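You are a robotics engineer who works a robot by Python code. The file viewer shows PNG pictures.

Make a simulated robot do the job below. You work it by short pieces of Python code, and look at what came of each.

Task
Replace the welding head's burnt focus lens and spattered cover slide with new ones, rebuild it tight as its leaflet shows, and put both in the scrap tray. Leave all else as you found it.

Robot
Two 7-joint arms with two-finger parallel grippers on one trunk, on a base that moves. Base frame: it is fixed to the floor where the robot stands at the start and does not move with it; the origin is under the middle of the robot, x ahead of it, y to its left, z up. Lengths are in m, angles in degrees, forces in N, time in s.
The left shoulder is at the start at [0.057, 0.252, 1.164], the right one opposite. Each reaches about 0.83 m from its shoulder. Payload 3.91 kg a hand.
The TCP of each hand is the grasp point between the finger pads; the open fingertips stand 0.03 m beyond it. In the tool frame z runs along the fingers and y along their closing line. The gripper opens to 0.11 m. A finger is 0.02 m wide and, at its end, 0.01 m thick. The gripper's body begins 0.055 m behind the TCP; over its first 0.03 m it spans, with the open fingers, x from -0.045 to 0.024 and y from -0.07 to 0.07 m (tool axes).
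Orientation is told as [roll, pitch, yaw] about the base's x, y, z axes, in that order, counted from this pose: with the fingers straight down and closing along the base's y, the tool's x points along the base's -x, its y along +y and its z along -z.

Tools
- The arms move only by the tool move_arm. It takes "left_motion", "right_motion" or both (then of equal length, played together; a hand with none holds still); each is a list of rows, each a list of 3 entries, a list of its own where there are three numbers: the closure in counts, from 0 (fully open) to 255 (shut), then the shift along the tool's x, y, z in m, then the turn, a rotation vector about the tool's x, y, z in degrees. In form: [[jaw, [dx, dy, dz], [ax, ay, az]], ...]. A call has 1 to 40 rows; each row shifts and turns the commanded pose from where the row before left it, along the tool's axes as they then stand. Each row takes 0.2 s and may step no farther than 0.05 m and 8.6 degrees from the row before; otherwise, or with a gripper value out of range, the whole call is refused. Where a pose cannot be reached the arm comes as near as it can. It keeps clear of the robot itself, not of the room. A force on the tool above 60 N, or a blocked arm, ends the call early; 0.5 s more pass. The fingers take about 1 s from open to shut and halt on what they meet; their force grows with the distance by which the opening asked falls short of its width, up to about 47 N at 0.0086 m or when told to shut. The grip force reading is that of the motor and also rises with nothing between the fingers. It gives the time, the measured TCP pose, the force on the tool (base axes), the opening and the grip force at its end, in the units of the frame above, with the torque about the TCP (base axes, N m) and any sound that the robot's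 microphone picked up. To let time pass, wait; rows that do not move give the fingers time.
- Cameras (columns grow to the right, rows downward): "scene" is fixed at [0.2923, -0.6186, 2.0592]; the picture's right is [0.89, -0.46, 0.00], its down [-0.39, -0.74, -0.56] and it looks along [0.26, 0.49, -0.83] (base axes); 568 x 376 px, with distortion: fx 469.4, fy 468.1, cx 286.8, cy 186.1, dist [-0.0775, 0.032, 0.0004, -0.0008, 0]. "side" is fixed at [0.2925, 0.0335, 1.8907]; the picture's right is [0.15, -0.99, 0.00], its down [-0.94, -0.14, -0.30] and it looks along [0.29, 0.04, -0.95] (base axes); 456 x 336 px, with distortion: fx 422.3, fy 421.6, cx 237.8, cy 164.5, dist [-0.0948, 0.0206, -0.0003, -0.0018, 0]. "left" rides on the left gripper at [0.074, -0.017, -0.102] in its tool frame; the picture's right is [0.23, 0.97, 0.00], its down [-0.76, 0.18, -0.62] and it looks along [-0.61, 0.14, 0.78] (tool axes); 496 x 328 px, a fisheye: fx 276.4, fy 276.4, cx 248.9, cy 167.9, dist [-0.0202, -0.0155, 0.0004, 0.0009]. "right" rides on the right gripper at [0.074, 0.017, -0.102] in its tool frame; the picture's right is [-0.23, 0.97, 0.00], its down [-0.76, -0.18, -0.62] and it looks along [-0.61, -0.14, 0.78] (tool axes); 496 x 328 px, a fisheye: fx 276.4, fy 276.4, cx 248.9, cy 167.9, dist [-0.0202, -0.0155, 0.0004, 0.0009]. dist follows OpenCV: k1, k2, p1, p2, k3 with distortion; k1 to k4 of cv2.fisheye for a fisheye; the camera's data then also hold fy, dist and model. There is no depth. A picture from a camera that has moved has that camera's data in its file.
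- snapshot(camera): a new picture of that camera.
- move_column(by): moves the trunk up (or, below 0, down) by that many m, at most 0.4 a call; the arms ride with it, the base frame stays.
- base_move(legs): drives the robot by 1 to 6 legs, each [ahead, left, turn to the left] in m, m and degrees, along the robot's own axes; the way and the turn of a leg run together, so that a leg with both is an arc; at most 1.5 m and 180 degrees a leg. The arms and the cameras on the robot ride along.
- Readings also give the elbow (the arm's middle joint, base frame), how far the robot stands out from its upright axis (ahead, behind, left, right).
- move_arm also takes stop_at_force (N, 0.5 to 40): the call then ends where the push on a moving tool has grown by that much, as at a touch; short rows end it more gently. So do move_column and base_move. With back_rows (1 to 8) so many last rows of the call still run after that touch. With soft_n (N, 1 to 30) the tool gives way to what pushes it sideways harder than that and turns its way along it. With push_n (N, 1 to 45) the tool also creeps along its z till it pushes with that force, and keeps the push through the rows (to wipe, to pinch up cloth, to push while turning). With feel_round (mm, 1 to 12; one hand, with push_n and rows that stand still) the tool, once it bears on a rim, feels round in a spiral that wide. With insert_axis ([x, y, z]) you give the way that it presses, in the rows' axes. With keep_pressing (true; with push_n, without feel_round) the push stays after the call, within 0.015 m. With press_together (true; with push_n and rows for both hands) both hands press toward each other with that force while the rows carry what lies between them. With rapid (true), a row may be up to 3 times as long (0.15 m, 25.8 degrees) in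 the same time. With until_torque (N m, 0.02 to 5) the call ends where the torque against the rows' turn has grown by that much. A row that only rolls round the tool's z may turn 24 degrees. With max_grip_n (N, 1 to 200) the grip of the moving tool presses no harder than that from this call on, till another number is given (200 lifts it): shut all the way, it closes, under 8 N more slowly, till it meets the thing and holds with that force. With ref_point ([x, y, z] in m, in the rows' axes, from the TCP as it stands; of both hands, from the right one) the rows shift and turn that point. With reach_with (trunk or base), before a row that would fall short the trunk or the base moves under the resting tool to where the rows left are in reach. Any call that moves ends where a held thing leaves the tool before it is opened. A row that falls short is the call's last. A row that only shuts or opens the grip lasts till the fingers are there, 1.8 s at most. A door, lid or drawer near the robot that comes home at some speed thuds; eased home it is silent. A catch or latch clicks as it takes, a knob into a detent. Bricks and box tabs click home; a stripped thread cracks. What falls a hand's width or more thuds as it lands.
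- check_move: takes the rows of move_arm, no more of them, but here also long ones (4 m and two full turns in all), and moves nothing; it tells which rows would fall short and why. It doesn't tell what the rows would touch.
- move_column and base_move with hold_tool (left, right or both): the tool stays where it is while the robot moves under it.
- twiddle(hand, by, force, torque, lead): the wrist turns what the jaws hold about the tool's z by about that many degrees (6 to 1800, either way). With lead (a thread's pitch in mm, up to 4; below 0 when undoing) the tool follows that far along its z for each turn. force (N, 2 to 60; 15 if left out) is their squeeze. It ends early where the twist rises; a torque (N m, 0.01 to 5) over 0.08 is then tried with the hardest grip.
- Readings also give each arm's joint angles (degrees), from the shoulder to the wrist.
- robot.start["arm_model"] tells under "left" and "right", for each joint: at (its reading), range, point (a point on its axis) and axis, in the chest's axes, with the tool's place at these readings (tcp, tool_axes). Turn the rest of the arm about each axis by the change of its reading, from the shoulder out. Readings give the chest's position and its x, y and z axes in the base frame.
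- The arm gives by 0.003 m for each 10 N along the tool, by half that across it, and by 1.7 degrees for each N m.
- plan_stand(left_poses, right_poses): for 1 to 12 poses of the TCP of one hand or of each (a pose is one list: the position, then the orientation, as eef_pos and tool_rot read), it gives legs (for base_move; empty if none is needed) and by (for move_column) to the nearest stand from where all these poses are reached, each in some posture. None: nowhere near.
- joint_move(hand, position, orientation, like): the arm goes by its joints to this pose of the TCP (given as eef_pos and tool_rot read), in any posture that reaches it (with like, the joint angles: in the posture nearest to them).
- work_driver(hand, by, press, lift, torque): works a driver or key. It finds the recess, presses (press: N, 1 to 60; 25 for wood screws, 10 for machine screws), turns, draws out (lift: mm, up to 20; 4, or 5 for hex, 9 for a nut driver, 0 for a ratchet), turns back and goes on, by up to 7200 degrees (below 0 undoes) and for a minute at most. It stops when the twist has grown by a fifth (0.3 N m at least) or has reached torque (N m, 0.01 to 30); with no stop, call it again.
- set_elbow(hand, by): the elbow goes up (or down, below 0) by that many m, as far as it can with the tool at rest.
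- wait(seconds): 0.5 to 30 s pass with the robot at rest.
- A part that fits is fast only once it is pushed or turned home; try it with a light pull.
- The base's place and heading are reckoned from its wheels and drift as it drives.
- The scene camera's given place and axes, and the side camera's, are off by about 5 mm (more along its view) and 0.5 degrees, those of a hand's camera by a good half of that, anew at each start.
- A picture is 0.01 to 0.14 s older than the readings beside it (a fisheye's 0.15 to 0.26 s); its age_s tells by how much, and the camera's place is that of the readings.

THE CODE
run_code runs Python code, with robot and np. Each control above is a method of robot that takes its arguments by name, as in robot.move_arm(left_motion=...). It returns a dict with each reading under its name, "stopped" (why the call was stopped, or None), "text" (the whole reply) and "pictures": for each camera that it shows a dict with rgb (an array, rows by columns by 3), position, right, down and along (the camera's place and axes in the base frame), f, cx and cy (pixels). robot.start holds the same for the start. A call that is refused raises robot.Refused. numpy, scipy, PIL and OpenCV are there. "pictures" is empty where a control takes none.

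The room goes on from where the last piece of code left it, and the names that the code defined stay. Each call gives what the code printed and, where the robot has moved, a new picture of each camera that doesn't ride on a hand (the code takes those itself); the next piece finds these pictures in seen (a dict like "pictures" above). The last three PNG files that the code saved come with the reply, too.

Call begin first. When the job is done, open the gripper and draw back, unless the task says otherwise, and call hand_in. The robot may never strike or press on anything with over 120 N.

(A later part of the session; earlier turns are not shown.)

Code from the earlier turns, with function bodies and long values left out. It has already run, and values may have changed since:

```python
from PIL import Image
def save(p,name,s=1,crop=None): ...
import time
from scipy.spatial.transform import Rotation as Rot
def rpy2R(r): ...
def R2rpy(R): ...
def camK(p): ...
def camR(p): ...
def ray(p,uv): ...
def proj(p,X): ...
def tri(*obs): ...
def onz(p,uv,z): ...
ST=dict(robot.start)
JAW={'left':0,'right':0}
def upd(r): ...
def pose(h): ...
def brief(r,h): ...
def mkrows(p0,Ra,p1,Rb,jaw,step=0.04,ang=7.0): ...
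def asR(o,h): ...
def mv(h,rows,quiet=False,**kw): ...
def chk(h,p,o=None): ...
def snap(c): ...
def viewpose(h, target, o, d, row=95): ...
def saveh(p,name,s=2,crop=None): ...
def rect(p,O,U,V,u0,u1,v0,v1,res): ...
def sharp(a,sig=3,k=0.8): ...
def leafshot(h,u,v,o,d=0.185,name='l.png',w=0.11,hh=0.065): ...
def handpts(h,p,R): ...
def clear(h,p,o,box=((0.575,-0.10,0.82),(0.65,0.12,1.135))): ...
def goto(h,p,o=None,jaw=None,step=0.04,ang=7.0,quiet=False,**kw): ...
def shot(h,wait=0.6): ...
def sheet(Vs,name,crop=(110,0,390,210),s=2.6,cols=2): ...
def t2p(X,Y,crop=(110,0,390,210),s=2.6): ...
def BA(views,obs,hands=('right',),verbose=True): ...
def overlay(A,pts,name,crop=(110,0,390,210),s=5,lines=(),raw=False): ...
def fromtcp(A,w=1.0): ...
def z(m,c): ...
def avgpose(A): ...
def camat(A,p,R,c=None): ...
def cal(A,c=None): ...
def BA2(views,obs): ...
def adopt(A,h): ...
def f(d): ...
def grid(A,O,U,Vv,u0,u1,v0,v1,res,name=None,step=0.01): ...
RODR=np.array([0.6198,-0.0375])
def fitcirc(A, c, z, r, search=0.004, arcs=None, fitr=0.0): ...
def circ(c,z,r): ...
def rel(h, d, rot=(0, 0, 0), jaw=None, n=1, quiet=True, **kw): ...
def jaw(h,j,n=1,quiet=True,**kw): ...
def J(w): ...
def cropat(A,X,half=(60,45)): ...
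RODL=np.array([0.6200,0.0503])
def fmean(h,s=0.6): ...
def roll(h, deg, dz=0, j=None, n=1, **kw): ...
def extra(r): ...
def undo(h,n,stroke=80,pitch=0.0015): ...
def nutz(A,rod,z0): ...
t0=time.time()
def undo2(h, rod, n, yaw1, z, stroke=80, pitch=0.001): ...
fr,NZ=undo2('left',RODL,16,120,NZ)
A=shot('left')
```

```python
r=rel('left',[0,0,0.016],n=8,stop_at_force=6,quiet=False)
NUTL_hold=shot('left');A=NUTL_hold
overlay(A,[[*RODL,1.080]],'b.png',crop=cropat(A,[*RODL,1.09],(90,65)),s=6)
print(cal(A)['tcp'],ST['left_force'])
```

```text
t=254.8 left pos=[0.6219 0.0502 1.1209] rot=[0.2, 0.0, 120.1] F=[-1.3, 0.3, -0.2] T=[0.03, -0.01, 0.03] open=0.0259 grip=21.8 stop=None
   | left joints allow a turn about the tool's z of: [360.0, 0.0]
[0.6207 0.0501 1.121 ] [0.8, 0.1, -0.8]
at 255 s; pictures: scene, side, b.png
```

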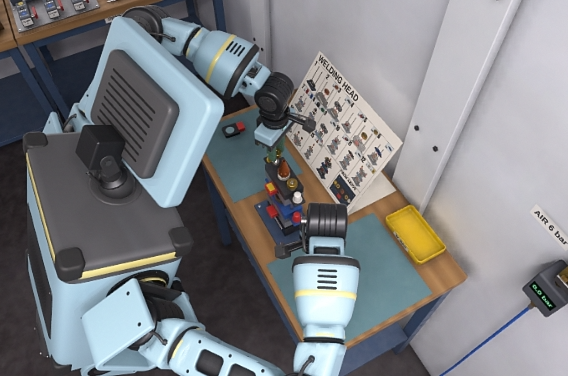

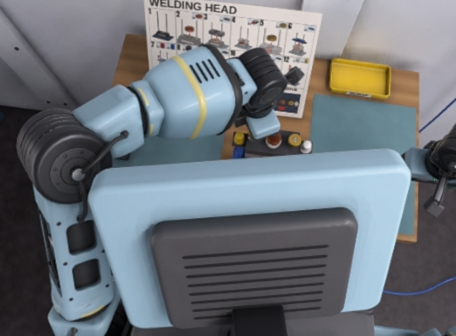

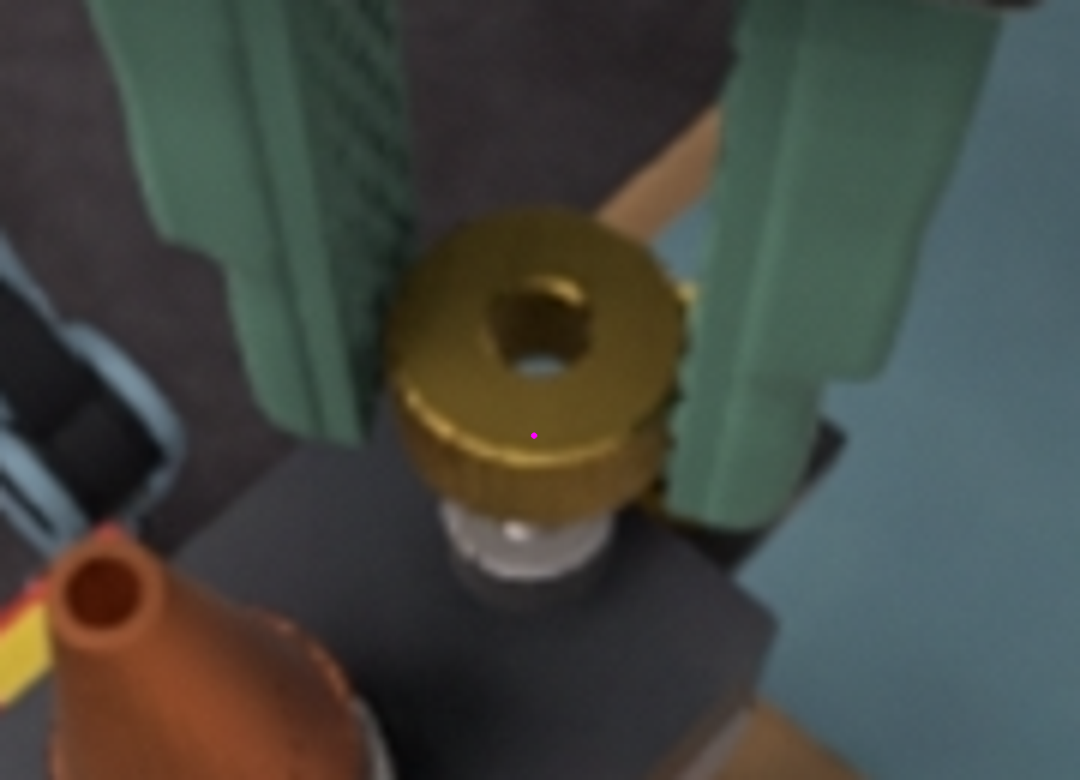

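```python
def setdown(h,xy,yaw,ztouch,f=3,margin=0.012):
    goto(h,[*xy,ztouch+0.05],[0,0,yaw],quiet=True)
    goto(h,[*xy,ztouch+margin],[0,0,yaw],step=0.015,quiet=True)
    r=rel(h,[0,0,-2*margin],n=int(2*margin/0.0015),stop_at_force=f,quiet=False)
    return r
goto('left',[0.62,0.06,1.17],[0,0,100],quiet=True)
goto('left',[0.57,0.23,1.16],[0,0,0],quiet=True)
r=setdown('left',(0.56,0.21),0,0.861,margin=0.016)
print(fmean('left'))
A=shot('left');saveh(A,'a.png',2.5);print(cal(A)['tcp'])
```

```text
t=266.9 left pos=[0.5604 0.2106 0.854 ] rot=[-0.2, -0.2, -0.2] F=[-0.5, 1.0, -0.4] T=[-0.02, 0.02, 0.0] open=0.0259 grip=21.9 stop=stopped in row 17 (left hand): the force on the tool changed by as much as was asked; the commanded pose now lies on the row's line, as far along as the tool got
   | left joints allow a turn about the tool's z of: [240.0, -100.0]
   | stopped in row 17 (left hand): the force on the tool changed by as much as was asked; the commanded pose now lies on the row's line, as far along as the tool got
(array([ 0. , -0.5, -0.3]), array([0.02, 0.03, 0.01]))
[0.5601 0.2107 0.8544]
at 268 s; pictures: scene, side, a.png
```

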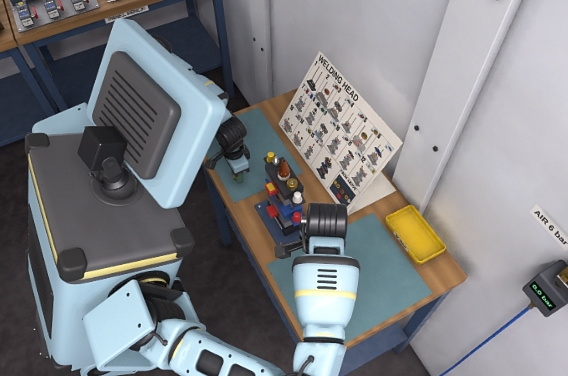

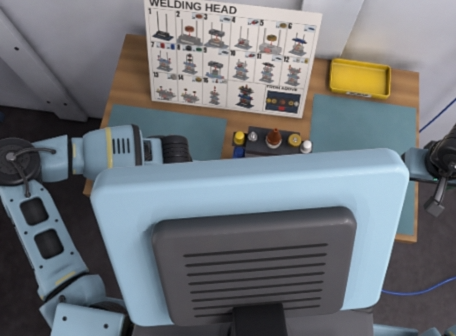

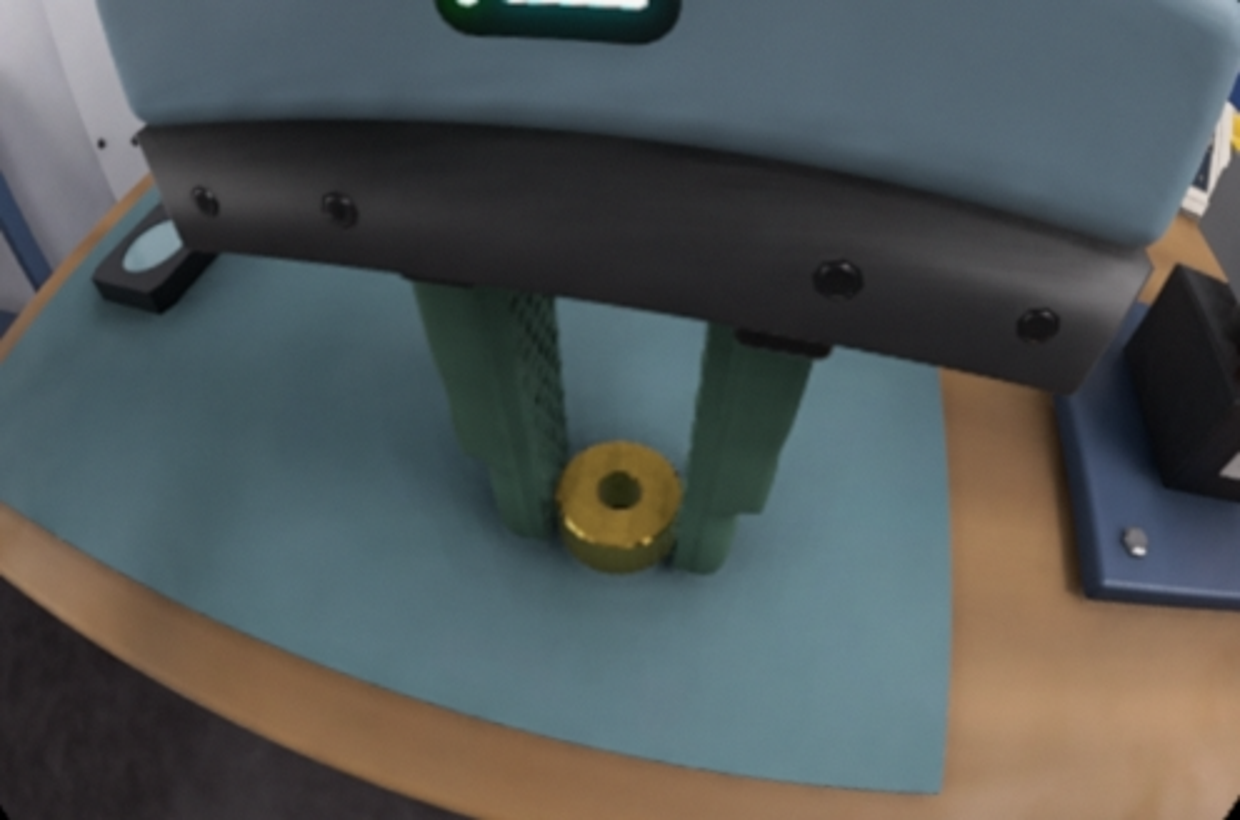

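```python
PARK={}
PARK['nutL']=(cal(A)['tcp'].copy(),0)
jaw('left',J(0.045));rel('left',[0,0,0.03],n=3)
A=shot('left');c=fitcirc(A,(0.56,0.2107),0.8355,0.0127,search=0.003);print(c)
im1=overlay(A,[],None,crop=cropat(A,[0.56,0.21,0.835],(60,60)),s=5,lines=[circ(c,0.8355,c[2])])
goto('left',[0.57,0.22,1.15],[0,0,0],quiet=True)
goto('left',[*RODL,1.16],[0,0,90],jaw=J(0.032),quiet=True)
goto('left',[*RODL,1.115],[0,0,90],step=0.015,quiet=True)
A=shot('left');c=fitcirc(A,RODL,1.064,0.008,search=0.003,fitr=0.0015);print(c,cal(A)['tcp'])
im2=overlay(A,[[*RODL,1.08]],None,crop=cropat(A,[*RODL,1.07],(50,50)),s=6,lines=[circ(c,1.064,c[2]),circ(RODL,1.053,c[2])])
Image.fromarray(np.hstack([im1,im2])).save('a.png')
```

```text
[0.5603 0.2106 0.0127]
[0.6201 0.0504 0.009 ] [0.6209 0.0507 1.1143]
at 277 s; pictures: scene, side, a.png
```

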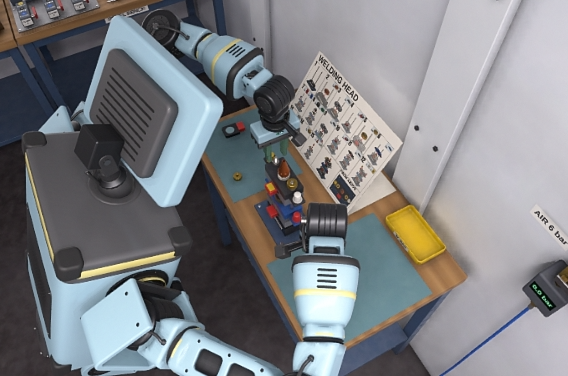

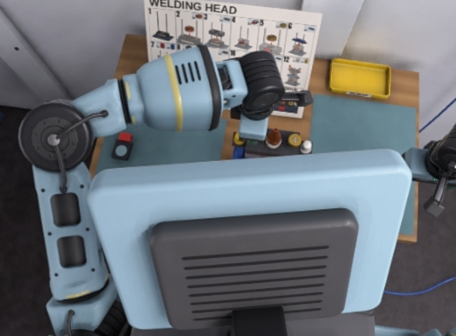

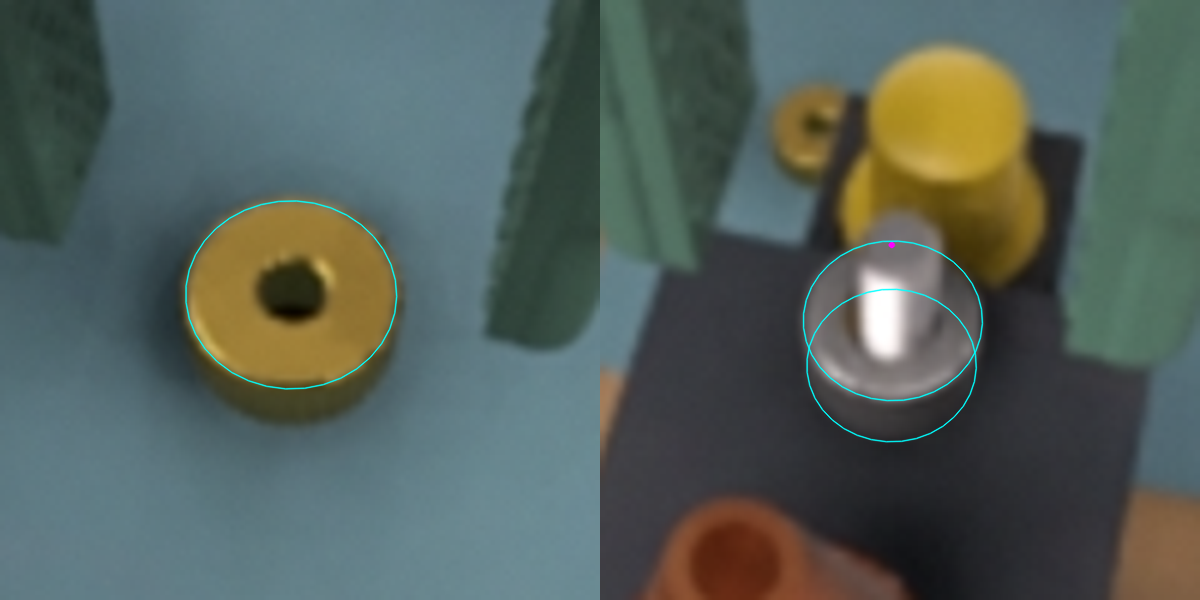

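```python
goto('left',[*RODL,1.095],[0,0,90],step=0.01,quiet=True)
r=goto('left',[*RODL,1.0858],[0,0,90],step=0.003,stop_at_force=4)
jaw('left',255,max_grip_n=20,quiet=False);print(fmean('left'))
SPL0=shot('left')
r=rel('left',[0,0,0.034],n=14,stop_at_force=8,quiet=False)
A=SPL1=shot('left')
im1=overlay(SPL0,[[*RODL,1.08]],None,crop=cropat(SPL0,[*RODL,1.07],(50,50)),s=6)
im2=overlay(A,[[*RODL,1.08]],None,crop=cropat(A,[*RODL,1.09],(50,50)),s=6)
Image.fromarray(np.hstack([im1,im2])).save('a.png')
```

```text
t=279.0 left pos=[0.6198 0.0502 1.0853] rot=[-0.1, 0.3, 90.2] F=[-0.6, 0.3, -0.4] T=[-0.01, 0.0, 0.01] open=0.0321 grip=0.0 stop=None
   | left joints allow a turn about the tool's z of: [330.0, -40.0]
t=280.1 left pos=[0.6197 0.0502 1.0855] rot=[-0.2, 0.3, 90.2] F=[0.4, 0.1, -0.7] T=[0.01, 0.01, -0.01] open=0.0169 grip=17.2 stop=None
   | left joints allow a turn about the tool's z of: [330.0, -40.0]
(array([ 0. ,  0.7, -0.5]), array([-0.02, -0.02,  0.02]))
t=284.5 left pos=[0.6195 0.0491 1.118 ] rot=[-0.4, 0.2, 90.1] F=[0.8, 0.0, 0.0] T=[-0.02, -0.02, -0.04] open=0.017 grip=16.9 stop=None
   | left joints allow a turn about the tool's z of: [330.0, -30.0]
at 285 s; pictures: scene, side, a.png
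```

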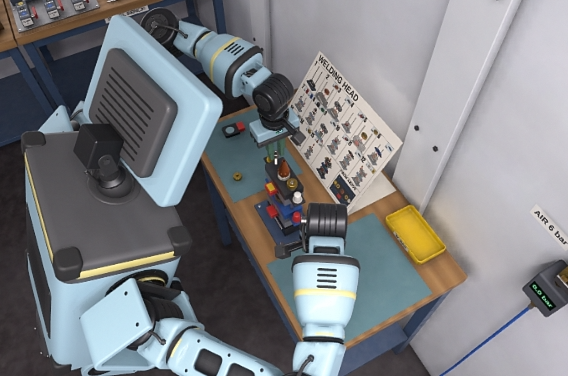

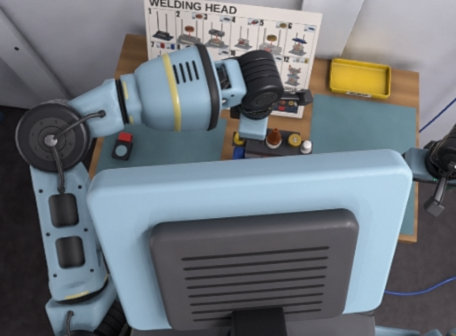

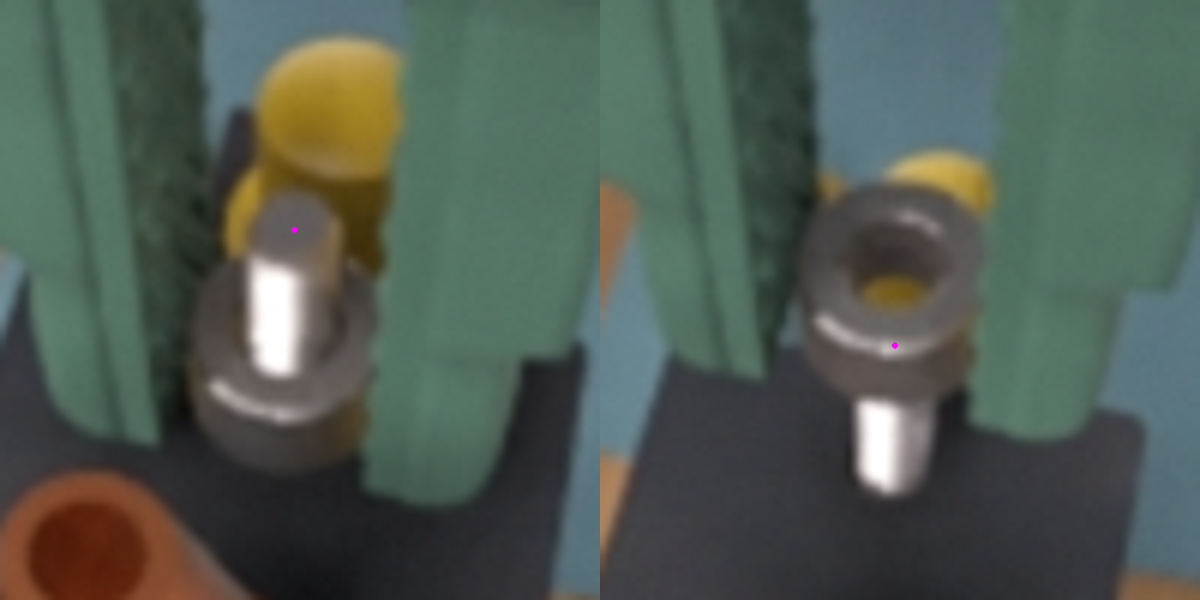

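```python
goto('left',[0.62,0.06,1.17],[0,0,85],quiet=True)
goto('left',[0.57,0.28,1.16],[0,0,0],quiet=True)
r=setdown('left',(0.56,0.29),0,0.855,margin=0.008)
A=shot('left');PARK['spL']=(cal(A)['tcp'].copy(),0);print(PARK)
jaw('left',J(0.035));rel('left',[0,0,0.03],n=3)
A=shot('left');c=fitcirc(A,PARK['spL'][0][:2],0.8335,0.009,search=0.003);print(c)
im1=overlay(A,[],None,crop=cropat(A,[0.56,0.29,0.835],(60,60)),s=5,lines=[circ(c,0.8335,c[2])])
goto('left',[0.55,0.30,1.12],[0,0,0],quiet=True)
goto('right',[0.58,-0.2,1.18],[0,0,-30],quiet=True)
goto('right',[*RODR,1.17],[0,0,-90],jaw=J(0.04),quiet=True)
N2=[]
for yw in(-90,-45,-135):
    goto('right',[*RODR,1.12],[0,0,yw],step=0.02,quiet=True);A=shot('right');N2.append(A)
    print(cal(A)['tcp'],fitcirc(A,RODR,1.077,0.0130,search=0.003),nutz(A,RODR,1.077))
im2=overlay(A,[[*RODR,1.08]],None,crop=cropat(A,[*RODR,1.08],(50,50)),s=6,lines=[circ(RODR,1.077,0.013)])
Image.fromarray(np.hstack([im1,im2])).save('a.png')
```

```text
t=293.5 left pos=[0.5604 0.2886 0.8553] rot=[0.0, -0.1, -0.2] F=[-0.4, -0.4, 0.1] T=[0.0, -0.01, 0.03] open=0.017 grip=16.7 stop=stopped in row 6 (left hand): the force on the tool changed by as much as was asked; the commanded pose now lies on the row's line, as far along as the tool got
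   | left joints allow a turn about the tool's z of: [230.0, -110.0]
   | stopped in row 6 (left hand): the force on the tool changed by as much as was asked; the commanded pose now lies on the row's line, as far along as the tool got
{'nutL': (array([0.5601, 0.2107, 0.8544]), 0), 'spL': (array([0.5604, 0.2889, 0.8561]), 0)}
[0.5606 0.2896 0.009 ]
[ 0.6203 -0.0371  1.1207] [ 0.6207 -0.0393  0.013 ] (np.float64(1.0791844539325757), array([ 0.0008, -0.0001]))
[ 0.6194 -0.037   1.1203] [ 0.6201 -0.0378  0.013 ] (np.float64(1.077567098445913), array([-0.0001, -0.    ]))
[ 0.6171 -0.0369  1.1201] [ 0.6197 -0.0375  0.013 ] (np.float64(1.07708028174707), array([-0.0002,  0.0002]))
at 309 s; pictures: scene, side, a.png
```

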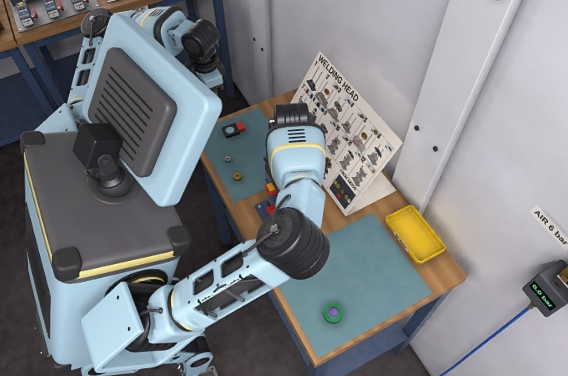

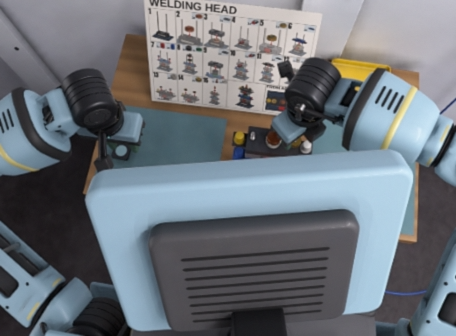

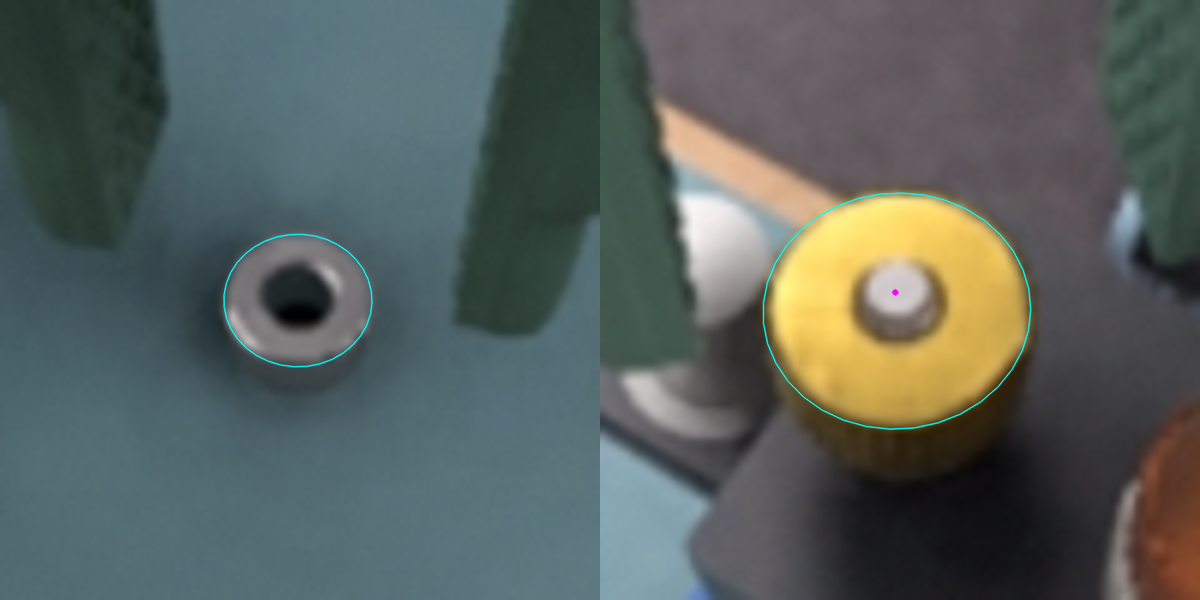

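```python
RODR=np.array([0.6200,-0.0378])
goto('right',[*RODR,1.12],[0,0,-130],jaw=J(0.036),quiet=True)
goto('right',[*RODR,1.0965],[0,0,-130],step=0.008,quiet=False)
r=jaw('right',255,max_grip_n=200,quiet=False);print(fmean('right',1.0))
for d in [2,2,2,2,2,2,4,4,8,8,12,16,16]:
    r=roll('right',d);F,T=fmean('right',0.5);print(ST['right_tool_rot'][2],ST['right_eef_pos'],F,T,ST['right_opening'],ST['right_grip_force'],extra(r))
```

```text
t=311.2 right pos=[ 0.6197 -0.0382  1.0971] rot=[0.1, -0.2, -130.5] F=[-1.0, -0.4, 0.1] T=[0.01, -0.01, -0.03] open=0.0357 grip=0.0 stop=None
   | right joints allow a turn about the tool's z of: [180.0, -200.0]
t=311.8 right pos=[ 0.6198 -0.0383  1.0972] rot=[0.1, -0.1, -130.5] F=[0.6, -0.9, -0.3] T=[-0.02, -0.06, -0.04] open=0.0253 grip=46.9 stop=None
   | right joints allow a turn about the tool's z of: [180.0, -200.0]
(array([-0.3,  0.3, -0.3]), array([ 0.02, -0.04, -0.04]))
-128.9 [0.6198, -0.0383, 1.0972] [-1.   0.2 -0.6] [ 0.01  0.   -0.29] 0.0253 46.6 []
-126.9 [0.6198, -0.0384, 1.0972] [-1.2 -0.3 -3.8] [-0.01 -0.01 -0.33] 0.0253 46.6 []
-124.9 [0.6199, -0.0384, 1.0972] [-1.9 -2.1 -4. ] [ 0.   -0.03 -0.29] 0.0253 47.0 []
-122.9 [0.6199, -0.0384, 1.0972] [-2.  -2.3 -3.2] [ 0.03 -0.03 -0.29] 0.0253 47.2 []
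-120.8 [0.62, -0.0384, 1.0972] [-1.9 -0.6 -3.1] [-0.04 -0.02 -0.25] 0.0253 47.1 []
-118.8 [0.62, -0.0384, 1.0973] [-0.9 -0.7 -4.1] [-0.03  0.01 -0.22] 0.0253 47.1 []
-114.7 [0.6201, -0.0385, 1.0973] [-1.5 -0.2 -4. ] [-0.03  0.01 -0.18] 0.0253 46.7 []
-110.3 [0.6202, -0.0385, 1.0973] [-2.6 -2.6 -0.3] [-0.01  0.   -0.17] 0.0253 47.1 []
-102.4 [0.6202, -0.0389, 1.097] [-3.  -1.1  0.6] [-0.03  0.01 -0.03] 0.0253 47.3 []
-94.3 [0.6203, -0.039, 1.097] [ 1.7 -1.7  0. ] [ 0.01  0.   -0.03] 0.0253 47.0 []
-82.4 [0.6206, -0.039, 1.0971] [ 2.8 -0.7  0.5] [ 0.03 -0.08 -0.05] 0.0253 47.1 []
-66.4 [0.6213, -0.0389, 1.0969] [ 2.7 -2.   0. ] [-0.04 -0.14 -0.02] 0.0253 46.9 []
-50.1 [0.6215, -0.0385, 1.097] [ 5.4 -1.4 -0.7] [-0.06 -0.07 -0.04] 0.0252 46.6 []
at 326 s; pictures: scene, side
```

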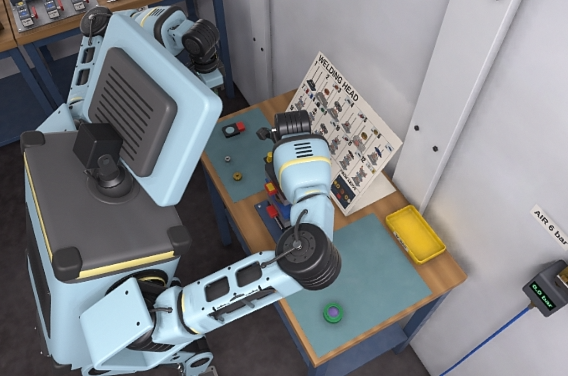

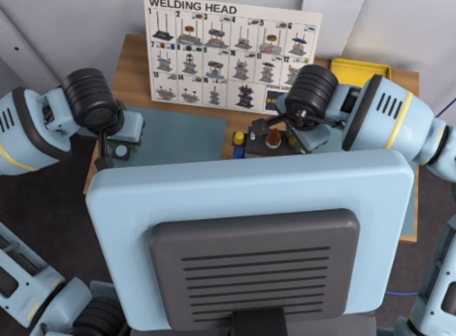

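```python
fr,NZ=undo2('right',RODR,22,-50,1.0775,pitch=0.0012)
A=shot('right');overlay(A,[[*RODR,1.080]],'b.png',crop=cropat(A,[*RODR,1.08],(90,65)),s=5,lines=[circ(RODR,NZ,0.0127)])
```

```text
nut top 1.0774 [-0.0001 -0.    ] tcp [ 0.621  -0.0384  1.0976]
0 [0.6199, -0.0376, 1.0999] F0 [ 4.4 -0.3  0. ] Tz -0.02 pull -4.7 0.002 0.026 []
1 [0.6209, -0.0379, 1.1006] F0 [ 4.6 -0.1  0. ] Tz -0.01 pull -3.1 0.002 0.0254 []
2 [0.6205, -0.0388, 1.1002] F0 [ 5.6  0.9 -0.5] Tz -0.03 pull -4.4 0.002 0.0261 []
3 [0.621, -0.0373, 1.1012] F0 [5.6 1.  0.3] Tz 0.0 pull -4.9 0.002 0.0258 []
nut top 1.0768 [0.0002 0.0001] tcp [ 0.6202 -0.0373  1.101 ]
4 [0.6227, -0.0403, 1.0968] F0 [ 9.6 -2.4  1.1] Tz -0.01 pull -4.5 0.002 0.0255 []
5 [0.6214, -0.0381, 1.0989] F0 [10.   1.  -0.6] Tz -0.02 pull -8.0 0.0035 0.0258 []
6 [0.6225, -0.0391, 1.0998] F0 [10.8 -0.4 -0.3] Tz -0.06 pull -4.3 0.002 0.0262 []
7 [0.6209, -0.0385, 1.0996] F0 [8.8 0.3 0.3] Tz -0.04 pull -5.8 0.0035 0.0258 []
nut top 1.0802 [-0.0005 -0.0003] tcp [ 0.621  -0.0396  1.0995]
8 [0.6226, -0.0396, 1.0981] F0 [14.1 -1.7  0.7] Tz -0.05 pull -3.6 0.002 0.0253 []
CHECK
at 397 s; pictures: scene, side, b.png
```

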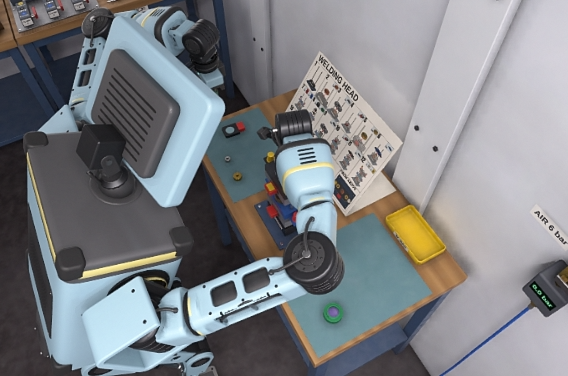

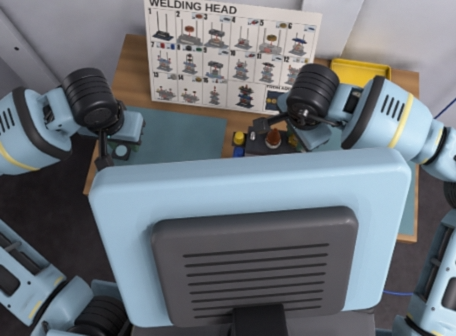

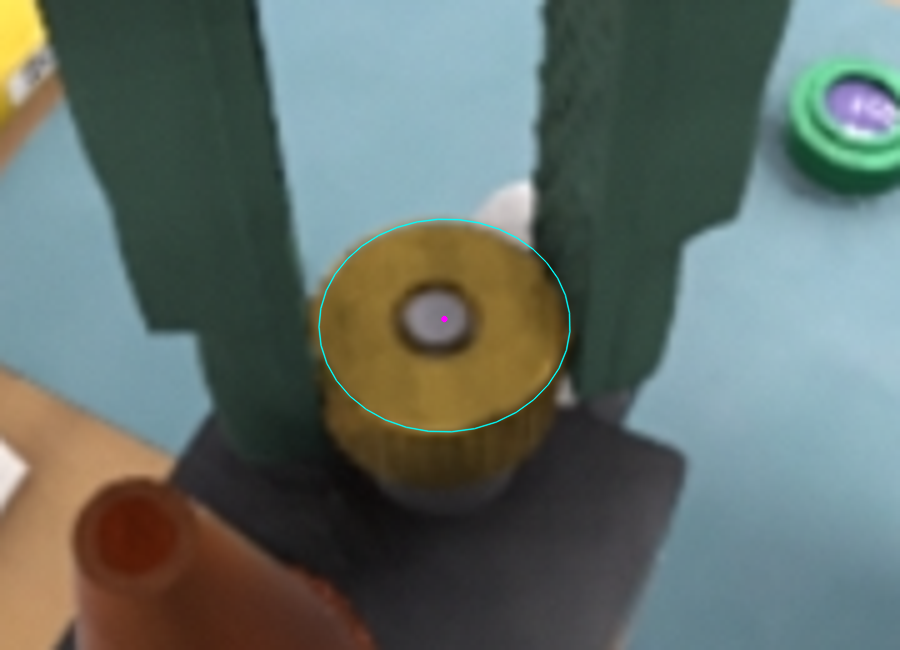

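```python
def rolld(h,deg,d=(0,0,0),j=None,n=1,still=0,**kw):
    # turn about the tool's z (deg>0 counter-clockwise from above) with a base-frame shift d
    R=pose(h)[1];rows=[];dR=Rot.from_rotvec([0,0,-np.radians(deg/n)]).as_matrix();j=JAW[h] if j is None else j
    for i in range(n):
        rows.append([int(j),[float(x) for x in R.T@np.array(d,float)/n],[0,0,-deg/n]]);R=R@dR
    rows+=[[int(j),[0,0,0],[0,0,0]]]*still
    return mv(h,rows,True,**kw)
def relax(h,thr=1.5,k=0.00015,z=False):
    F,T=fmean(h,0.5);d=np.zeros(3)
    if np.hypot(*F[:2])>thr: d[:2]=k*F[:2]
    if z and abs(F[2])>thr: d[2]=0.0003*F[2]
    if d.any(): rolld(h,0,d)
    return F,T,d
FF={'left':np.zeros(3),'right':np.zeros(3)}
print(relax('right'));print(relax('right'));print(fmean('right'),ST['right_elbow'],ST['right_joint angles'])
def undo3(h,n,stroke=80,pitch=0.0011):
    for i in range(n):
        jaw(h,J(0.034));rolld(h,-stroke,-FF[h],n=4)
        r2=jaw(h,255,max_grip_n=25);Fa,_,da=relax(h)
        r3=rolld(h,stroke,FF[h]+[0,0,pitch*stroke/360],n=5);F0,T0,db=relax(h);FF[h]=FF[h]+0.4*(db-da)
        roll(h,0,dz=0.002);F,T=fmean(h,0.5);up=0.002
        if F[2]>-2.5: roll(h,0,dz=0.0015);F,T=fmean(h,0.6);up+=0.0015
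        print(i,ST[h+'_eef_pos'],'Fa',Fa,'F0',F0,'Tz',T0[2],'pull',F[2],up,FF[h][:2]*1000,extra(r2)+extra(r3))
        if F[2]>-2.2: print('FREE?');return True
        roll(h,0,dz=-up-0.0004)
        if np.linalg.norm(F0)>13 or abs(T0[2])>0.2: print('CHECK');return False
    return False
FF['right'][:2]=[0.0012,0]
fr=undo3('right',12)
A=shot('right');overlay(A,[[*RODR,1.080]],'b.png',crop=cropat(A,[*RODR,1.08],(90,65)),s=5);print(cal(A)['tcp'],nutz(A,RODR,1.083))
```

```text
(array([11.8, -2.4,  0.3]), array([-0.15, -0.29, -0.06]), array([ 0.0018, -0.0004,  0.    ]))
(array([ 9.5, -1.3, -0.3]), array([-0.13, -0.28, -0.06]), array([ 0.0014, -0.0002,  0.    ]))
(array([ 6.9, -2.4,  1.7]), array([-0.09, -0.23, -0.04])) [0.5096, -0.3254, 1.2693] [133.1, 17.9, -93.0, 91.6, -72.2, 92.5, -56.0]
0 [0.6216, -0.0373, 1.0993] Fa [ 2.7 -1.2  0. ] F0 [ 3.5  0.7 -0.8] Tz -0.05 pull -3.2 0.002 [1.248 0.114] []
1 [0.6214, -0.0393, 1.0988] Fa [ 1.9 -0.8 -0.3] F0 [ 2.4 -0.5  0.9] Tz 0.01 pull -4.8 0.002 [1.278 0.132] []
2 [0.6223, -0.0399, 1.0985] Fa [-0.2  0.2  0.3] F0 [ 2.7 -0.7 -2.2] Tz 0.0 pull -8.7 0.002 [1.44 0.09] []
3 [0.6203, -0.0394, 1.0985] Fa [-0.7 -0.2 -0.7] F0 [1.1 0.7 0.8] Tz 0.04 pull -5.4 0.002 [1.44 0.09] []
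4 [0.6213, -0.0375, 1.0996] Fa [ 0.1 -1.1  0.2] F0 [0.3 0.4 2.3] Tz -0.05 pull -6.3 0.002 [1.44 0.09] []
5 [0.6212, -0.0379, 1.0984] Fa [-0.1  0.2 -0.1] F0 [ 0.4  0.3 -2.5] Tz 0.01 pull -4.8 0.002 [1.44 0.09] []
6 [0.6211, -0.0376, 1.0999] Fa [ 0.4  0.1 -0.1] F0 [-2.5 -2.7 -0.3] Tz 0.0 pull -6.0 0.002 [ 1.29  -0.072] []
7 [0.621, -0.0385, 1.0995] Fa [-0.4  0.1 -0.2] F0 [ 0.4  0.  -2.6] Tz 0.05 pull -9.7 0.002 [ 1.29  -0.072] []
8 [0.6215, -0.0381, 1.1032] Fa [-2.2  1.6  0.1] F0 [ 0.  -0.6  0.8] Tz -0.06 pull -1.1 0.0035 [ 1.422 -0.168] []
FREE?
[ 0.6211 -0.0388  1.103 ] (np.float64(1.085907496432697), array([-0.0003, -0.0002]))
at 464 s; pictures: scene, side, b.png
```

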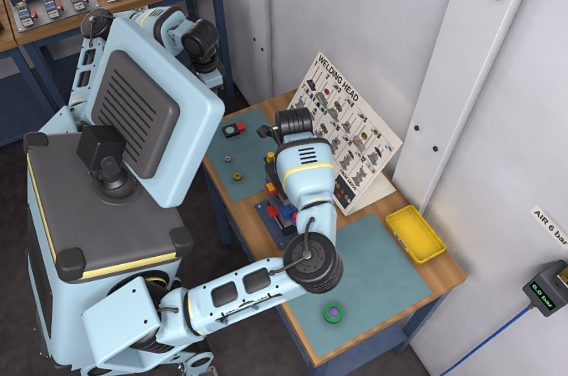

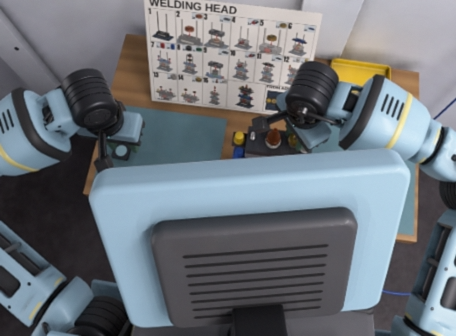

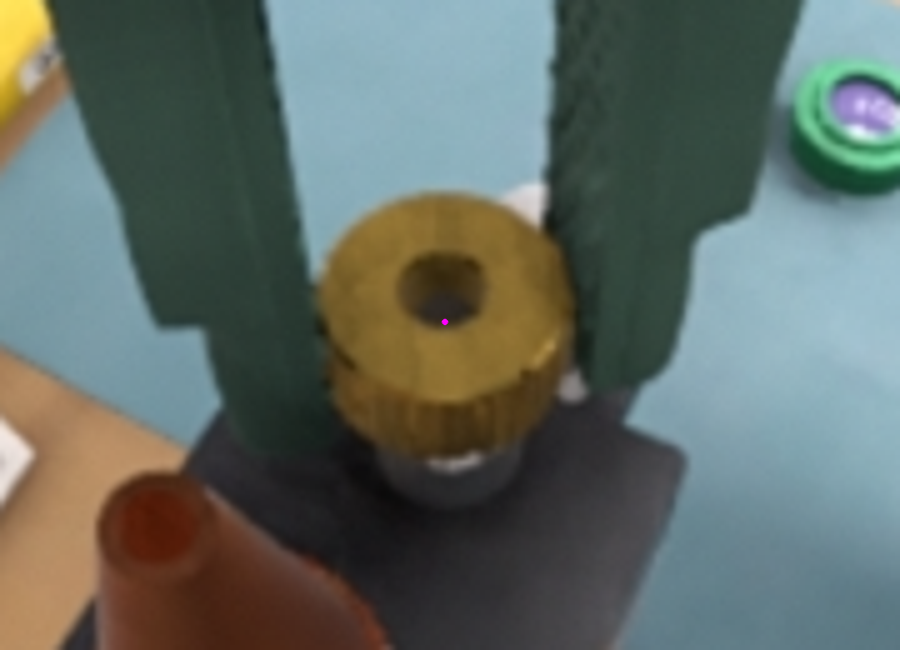

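```python
r=rel('right',[0,0,0.018],n=9,stop_at_force=6,quiet=False)
if not r['stopped']:
    NUTR_hold=shot('right')
    goto('right',[0.62,-0.045,1.17],[0,0,-50],quiet=True)
    goto('right',[0.67,-0.19,1.16],[0,0,0],quiet=True)
    r=setdown('right',(0.675,-0.18),0,0.855,margin=0.009)
    A=shot('right');PARK['nutR']=(cal(A)['tcp'].copy(),0);print(PARK['nutR'])
    jaw('right',J(0.042));rel('right',[0,0,0.03],n=3)
    A=shot('right');c=fitcirc(A,PARK['nutR'][0][:2],0.8355,0.0127,search=0.003);print(c)
    im1=overlay(A,[],None,crop=cropat(A,[*c[:2],0.835],(60,60)),s=5,lines=[circ(c,0.8355,c[2])])
    goto('right',[0.67,-0.19,1.16],[0,0,0],quiet=True)
    goto('right',[*RODR,1.165],[0,0,-90],jaw=J(0.032),quiet=True)
    goto('right',[*RODR,1.115],[0,0,-90],step=0.015,quiet=True)
    A=shot('right');c=fitcirc(A,RODR,1.064,0.009,search=0.003);print(c,cal(A)['tcp'])
    im2=overlay(A,[[*RODR,1.08]],None,crop=cropat(A,[*RODR,1.07],(50,50)),s=6,lines=[circ(c,1.064,c[2])])
    Image.fromarray(np.hstack([im1,im2])).save('a.png')
```

```text
t=466.4 right pos=[ 0.6217 -0.0374  1.1218] rot=[-0.5, 0.0, -50.0] F=[-0.8, 0.1, -1.4] T=[0.05, -0.03, -0.01] open=0.0259 grip=23.2 stop=None
   | right joints allow a turn about the tool's z of: [260.0, -110.0]
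t=475.5 right pos=[ 0.6743 -0.1771  0.8513] rot=[-0.1, 0.0, -0.3] F=[-0.6, 0.1, 0.7] T=[-0.04, 0.01, 0.0] open=0.0259 grip=23.4 stop=stopped in row 10 (right hand): the force on the tool changed by as much as was asked; the commanded pose now lies on the row's line, as far along as the tool got
   | right joints allow a turn about the tool's z of: [300.0, -50.0]
   | stopped in row 10 (right hand): the force on the tool changed by as much as was asked; the commanded pose now lies on the row's line, as far along as the tool got
(array([ 0.6746, -0.177 ,  0.8516]), 0)
[ 0.6733 -0.1763  0.0127]
[ 0.6194 -0.0371  0.009 ] [ 0.6183 -0.037   1.1144]
at 485 s; pictures: scene, side, a.png
```

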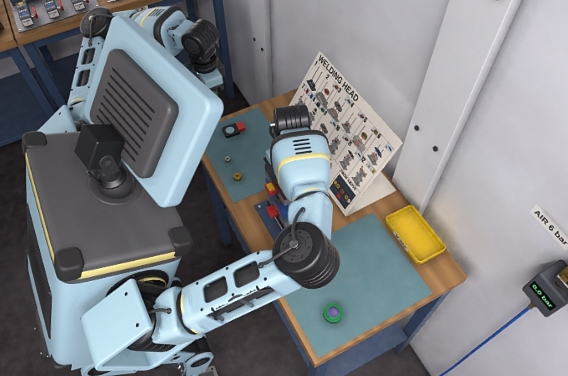

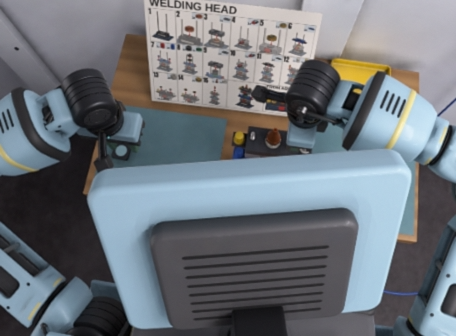

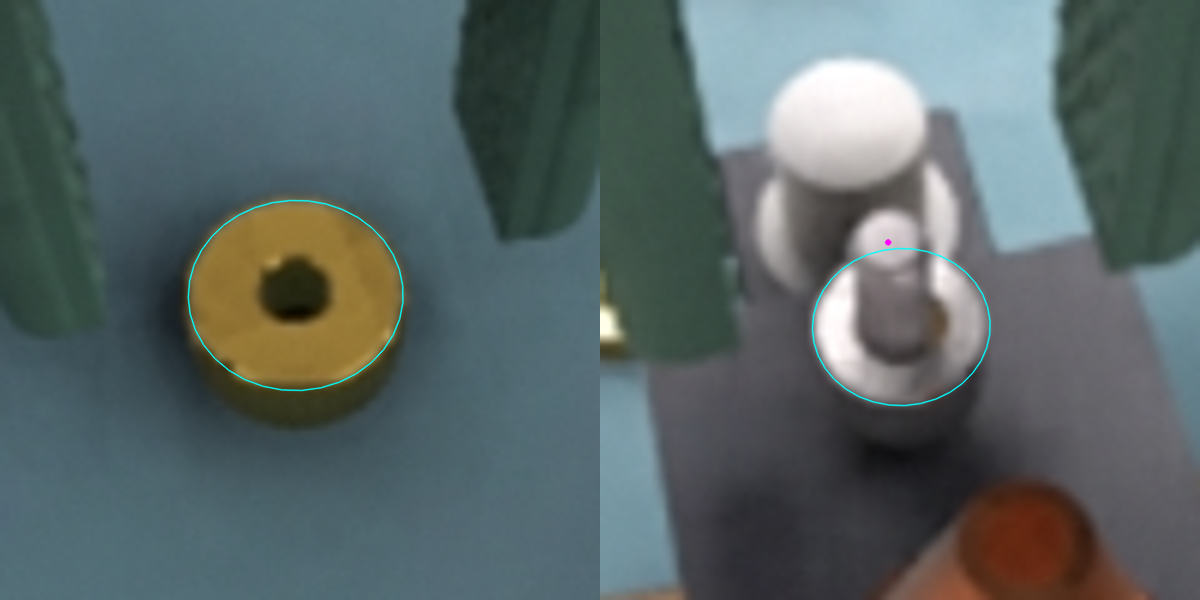

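```python
goto('right',[*RODR,1.095],[0,0,-90],step=0.01,quiet=True)
r=goto('right',[*RODR,1.0858],[0,0,-90],step=0.003,stop_at_force=4)
jaw('right',255,max_grip_n=20,quiet=False);print(relax('right'))
SPR0=shot('right')
r=rel('right',[0,0,0.034],n=14,stop_at_force=8,quiet=False)
A=SPR1=shot('right')
im1=overlay(A,[[*RODR,1.08]],None,crop=cropat(A,[*RODR,1.09],(50,50)),s=6)
if not r['stopped'] and ST['right_opening']>0.015:
    goto('right',[0.62,-0.045,1.17],[0,0,-85],quiet=True)
    goto('right',[0.72,-0.19,1.16],[0,0,0],quiet=True)
    r=setdown('right',(0.73,-0.18),0,0.854,margin=0.008)
    A=shot('right');PARK['spR']=(cal(A)['tcp'].copy(),0);print(PARK['spR'])
    jaw('right',J(0.035));rel('right',[0,0,0.03],n=3)
    A=shot('right');c=fitcirc(A,PARK['spR'][0][:2],0.833,0.009,search=0.003);print(c)
    im2=overlay(A,[],None,crop=cropat(A,[*c[:2],0.835],(60,60)),s=5,lines=[circ(c,0.833,c[2])])
    Image.fromarray(np.hstack([im1,im2])).save('a.png')
    goto('right',[0.68,-0.24,1.05],[0,0,0],quiet=True)
    goto('right',[0.55,-0.29,1.12],[0,0,0],quiet=True)
```

```text
t=486.8 right pos=[ 0.6211 -0.0389  1.0853] rot=[-0.1, 0.1, -89.7] F=[-0.2, 0.7, -0.6] T=[0.01, -0.02, -0.03] open=0.032 grip=0.0 stop=None
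   | right joints allow a turn about the tool's z of: [220.0, -150.0]
t=488.0 right pos=[ 0.6211 -0.039   1.0848] rot=[-0.2, 0.0, -89.7] F=[-0.8, -0.5, -1.0] T=[-0.02, 0.01, 0.02] open=0.017 grip=15.9 stop=None
   | right joints allow a turn about the tool's z of: [220.0, -150.0]
(array([-0.4, -0.8,  0.6]), array([-0.01, -0.04, -0.02]), array([0., 0., 0.]))
t=492.3 right pos=[ 0.6213 -0.038   1.1184] rot=[-0.2, 0.1, -89.7] F=[0.7, -1.2, -0.1] T=[-0.03, 0.02, -0.01] open=0.017 grip=16.3 stop=None
   | right joints allow a turn about the tool's z of: [210.0, -150.0]
t=501.3 right pos=[ 0.727  -0.1806  0.8548] rot=[-0.2, 0.0, 0.3] F=[-0.3, 0.2, -0.4] T=[0.0, 0.02, 0.0] open=0.017 grip=16.6 stop=stopped in row 6 (right hand): the force on the tool changed by as much as was asked; the commanded pose now lies on the row's line, as far along as the tool got
   | right joints allow a turn about the tool's z of: [300.0, -30.0]
   | stopped in row 6 (right hand): the force on the tool changed by as much as was asked; the commanded pose now lies on the row's line, as far along as the tool got
(array([ 0.7278, -0.1801,  0.8556]), 0)
[ 0.7266 -0.1802  0.009 ]
at 507 s; pictures: scene, side, a.png
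```

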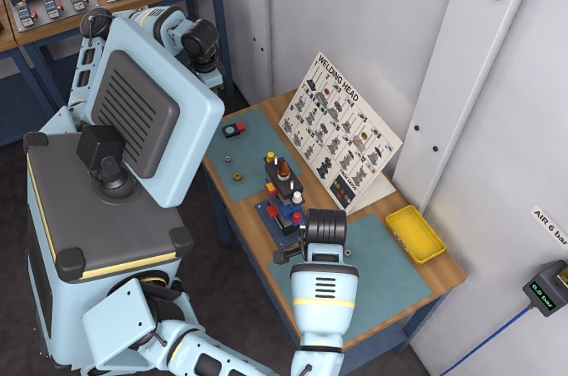

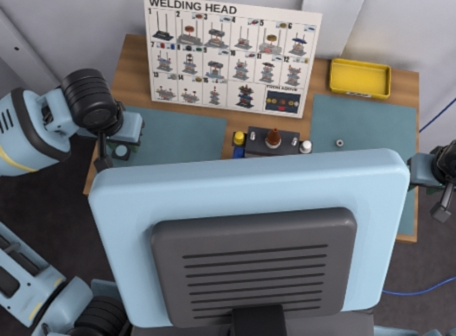

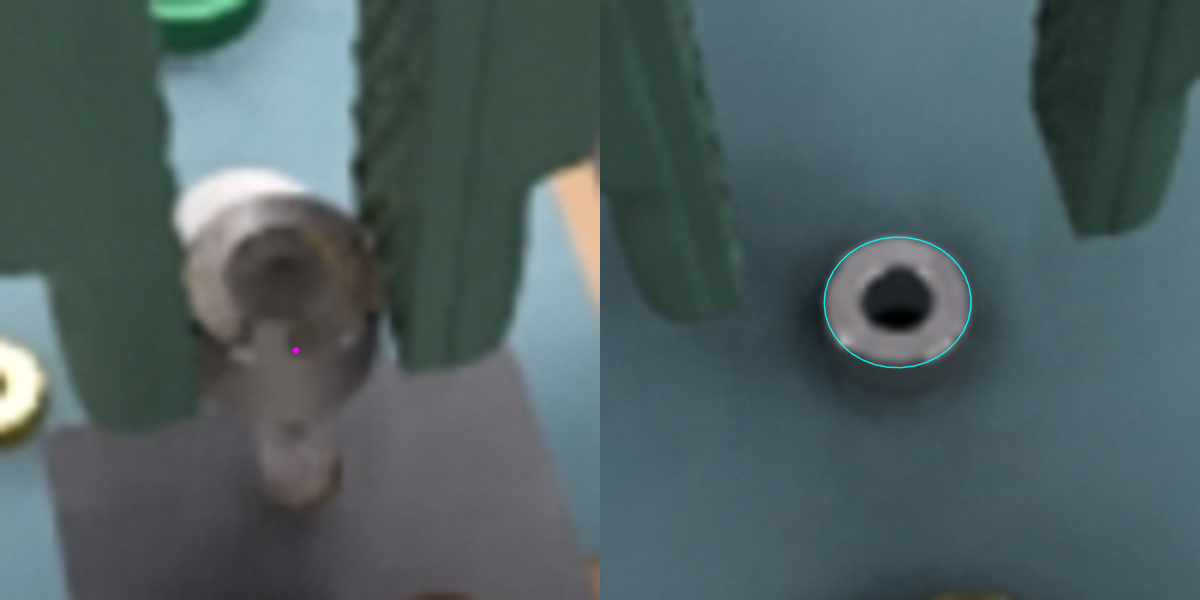

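```python
HC=(RODL+RODR)/2;print(HC)
goto('left',[0.58,0.2,1.18],[0,0,40],jaw=J(0.075),quiet=True)
goto('left',[*HC,1.17],[0,0,90],quiet=True)
goto('left',[*HC,1.10],[0,0,90],step=0.015,quiet=True)
r=goto('left',[*HC,1.068],[0,0,90],step=0.004,stop_at_force=4)
def box(c,hx,hy,z,yaw=0):
    q=np.array([[hx,hy],[hx,-hy],[-hx,-hy],[-hx,hy],[hx,hy]]);a=np.radians(yaw);M=np.array([[np.cos(a),-np.sin(a)],[np.sin(a),np.cos(a)]])
    q=q@M.T+np.array(c[:2]);P=np.concatenate([np.linspace(q[i],q[i+1],8) for i in range(4)]);return np.c_[P,np.full(len(P),z)]
A=shot('left');print(cal(A)['tcp'],R2rpy(cal(A)['R']))
overlay(A,[[*RODL,1.08],[*RODR,1.08],[*HC,1.1165]],'a.png',crop=(110,0,390,220),s=4.5,lines=[box(HC,0.0275,0.055,1.053)])
```

```text
[0.62   0.0062]
t=514.2 left pos=[0.6212 0.0059 1.0684] rot=[-0.3, -0.2, 89.8] F=[0.1, 0.0, 0.6] T=[0.0, 0.0, -0.04] open=0.075 grip=0.0 stop=None
   | left joints allow a turn about the tool's z of: [340.0, -30.0]
[0.6204 0.0061 1.0693] [-0.2718 -0.2    89.8256]
at 515 s; pictures: scene, side, a.png
```

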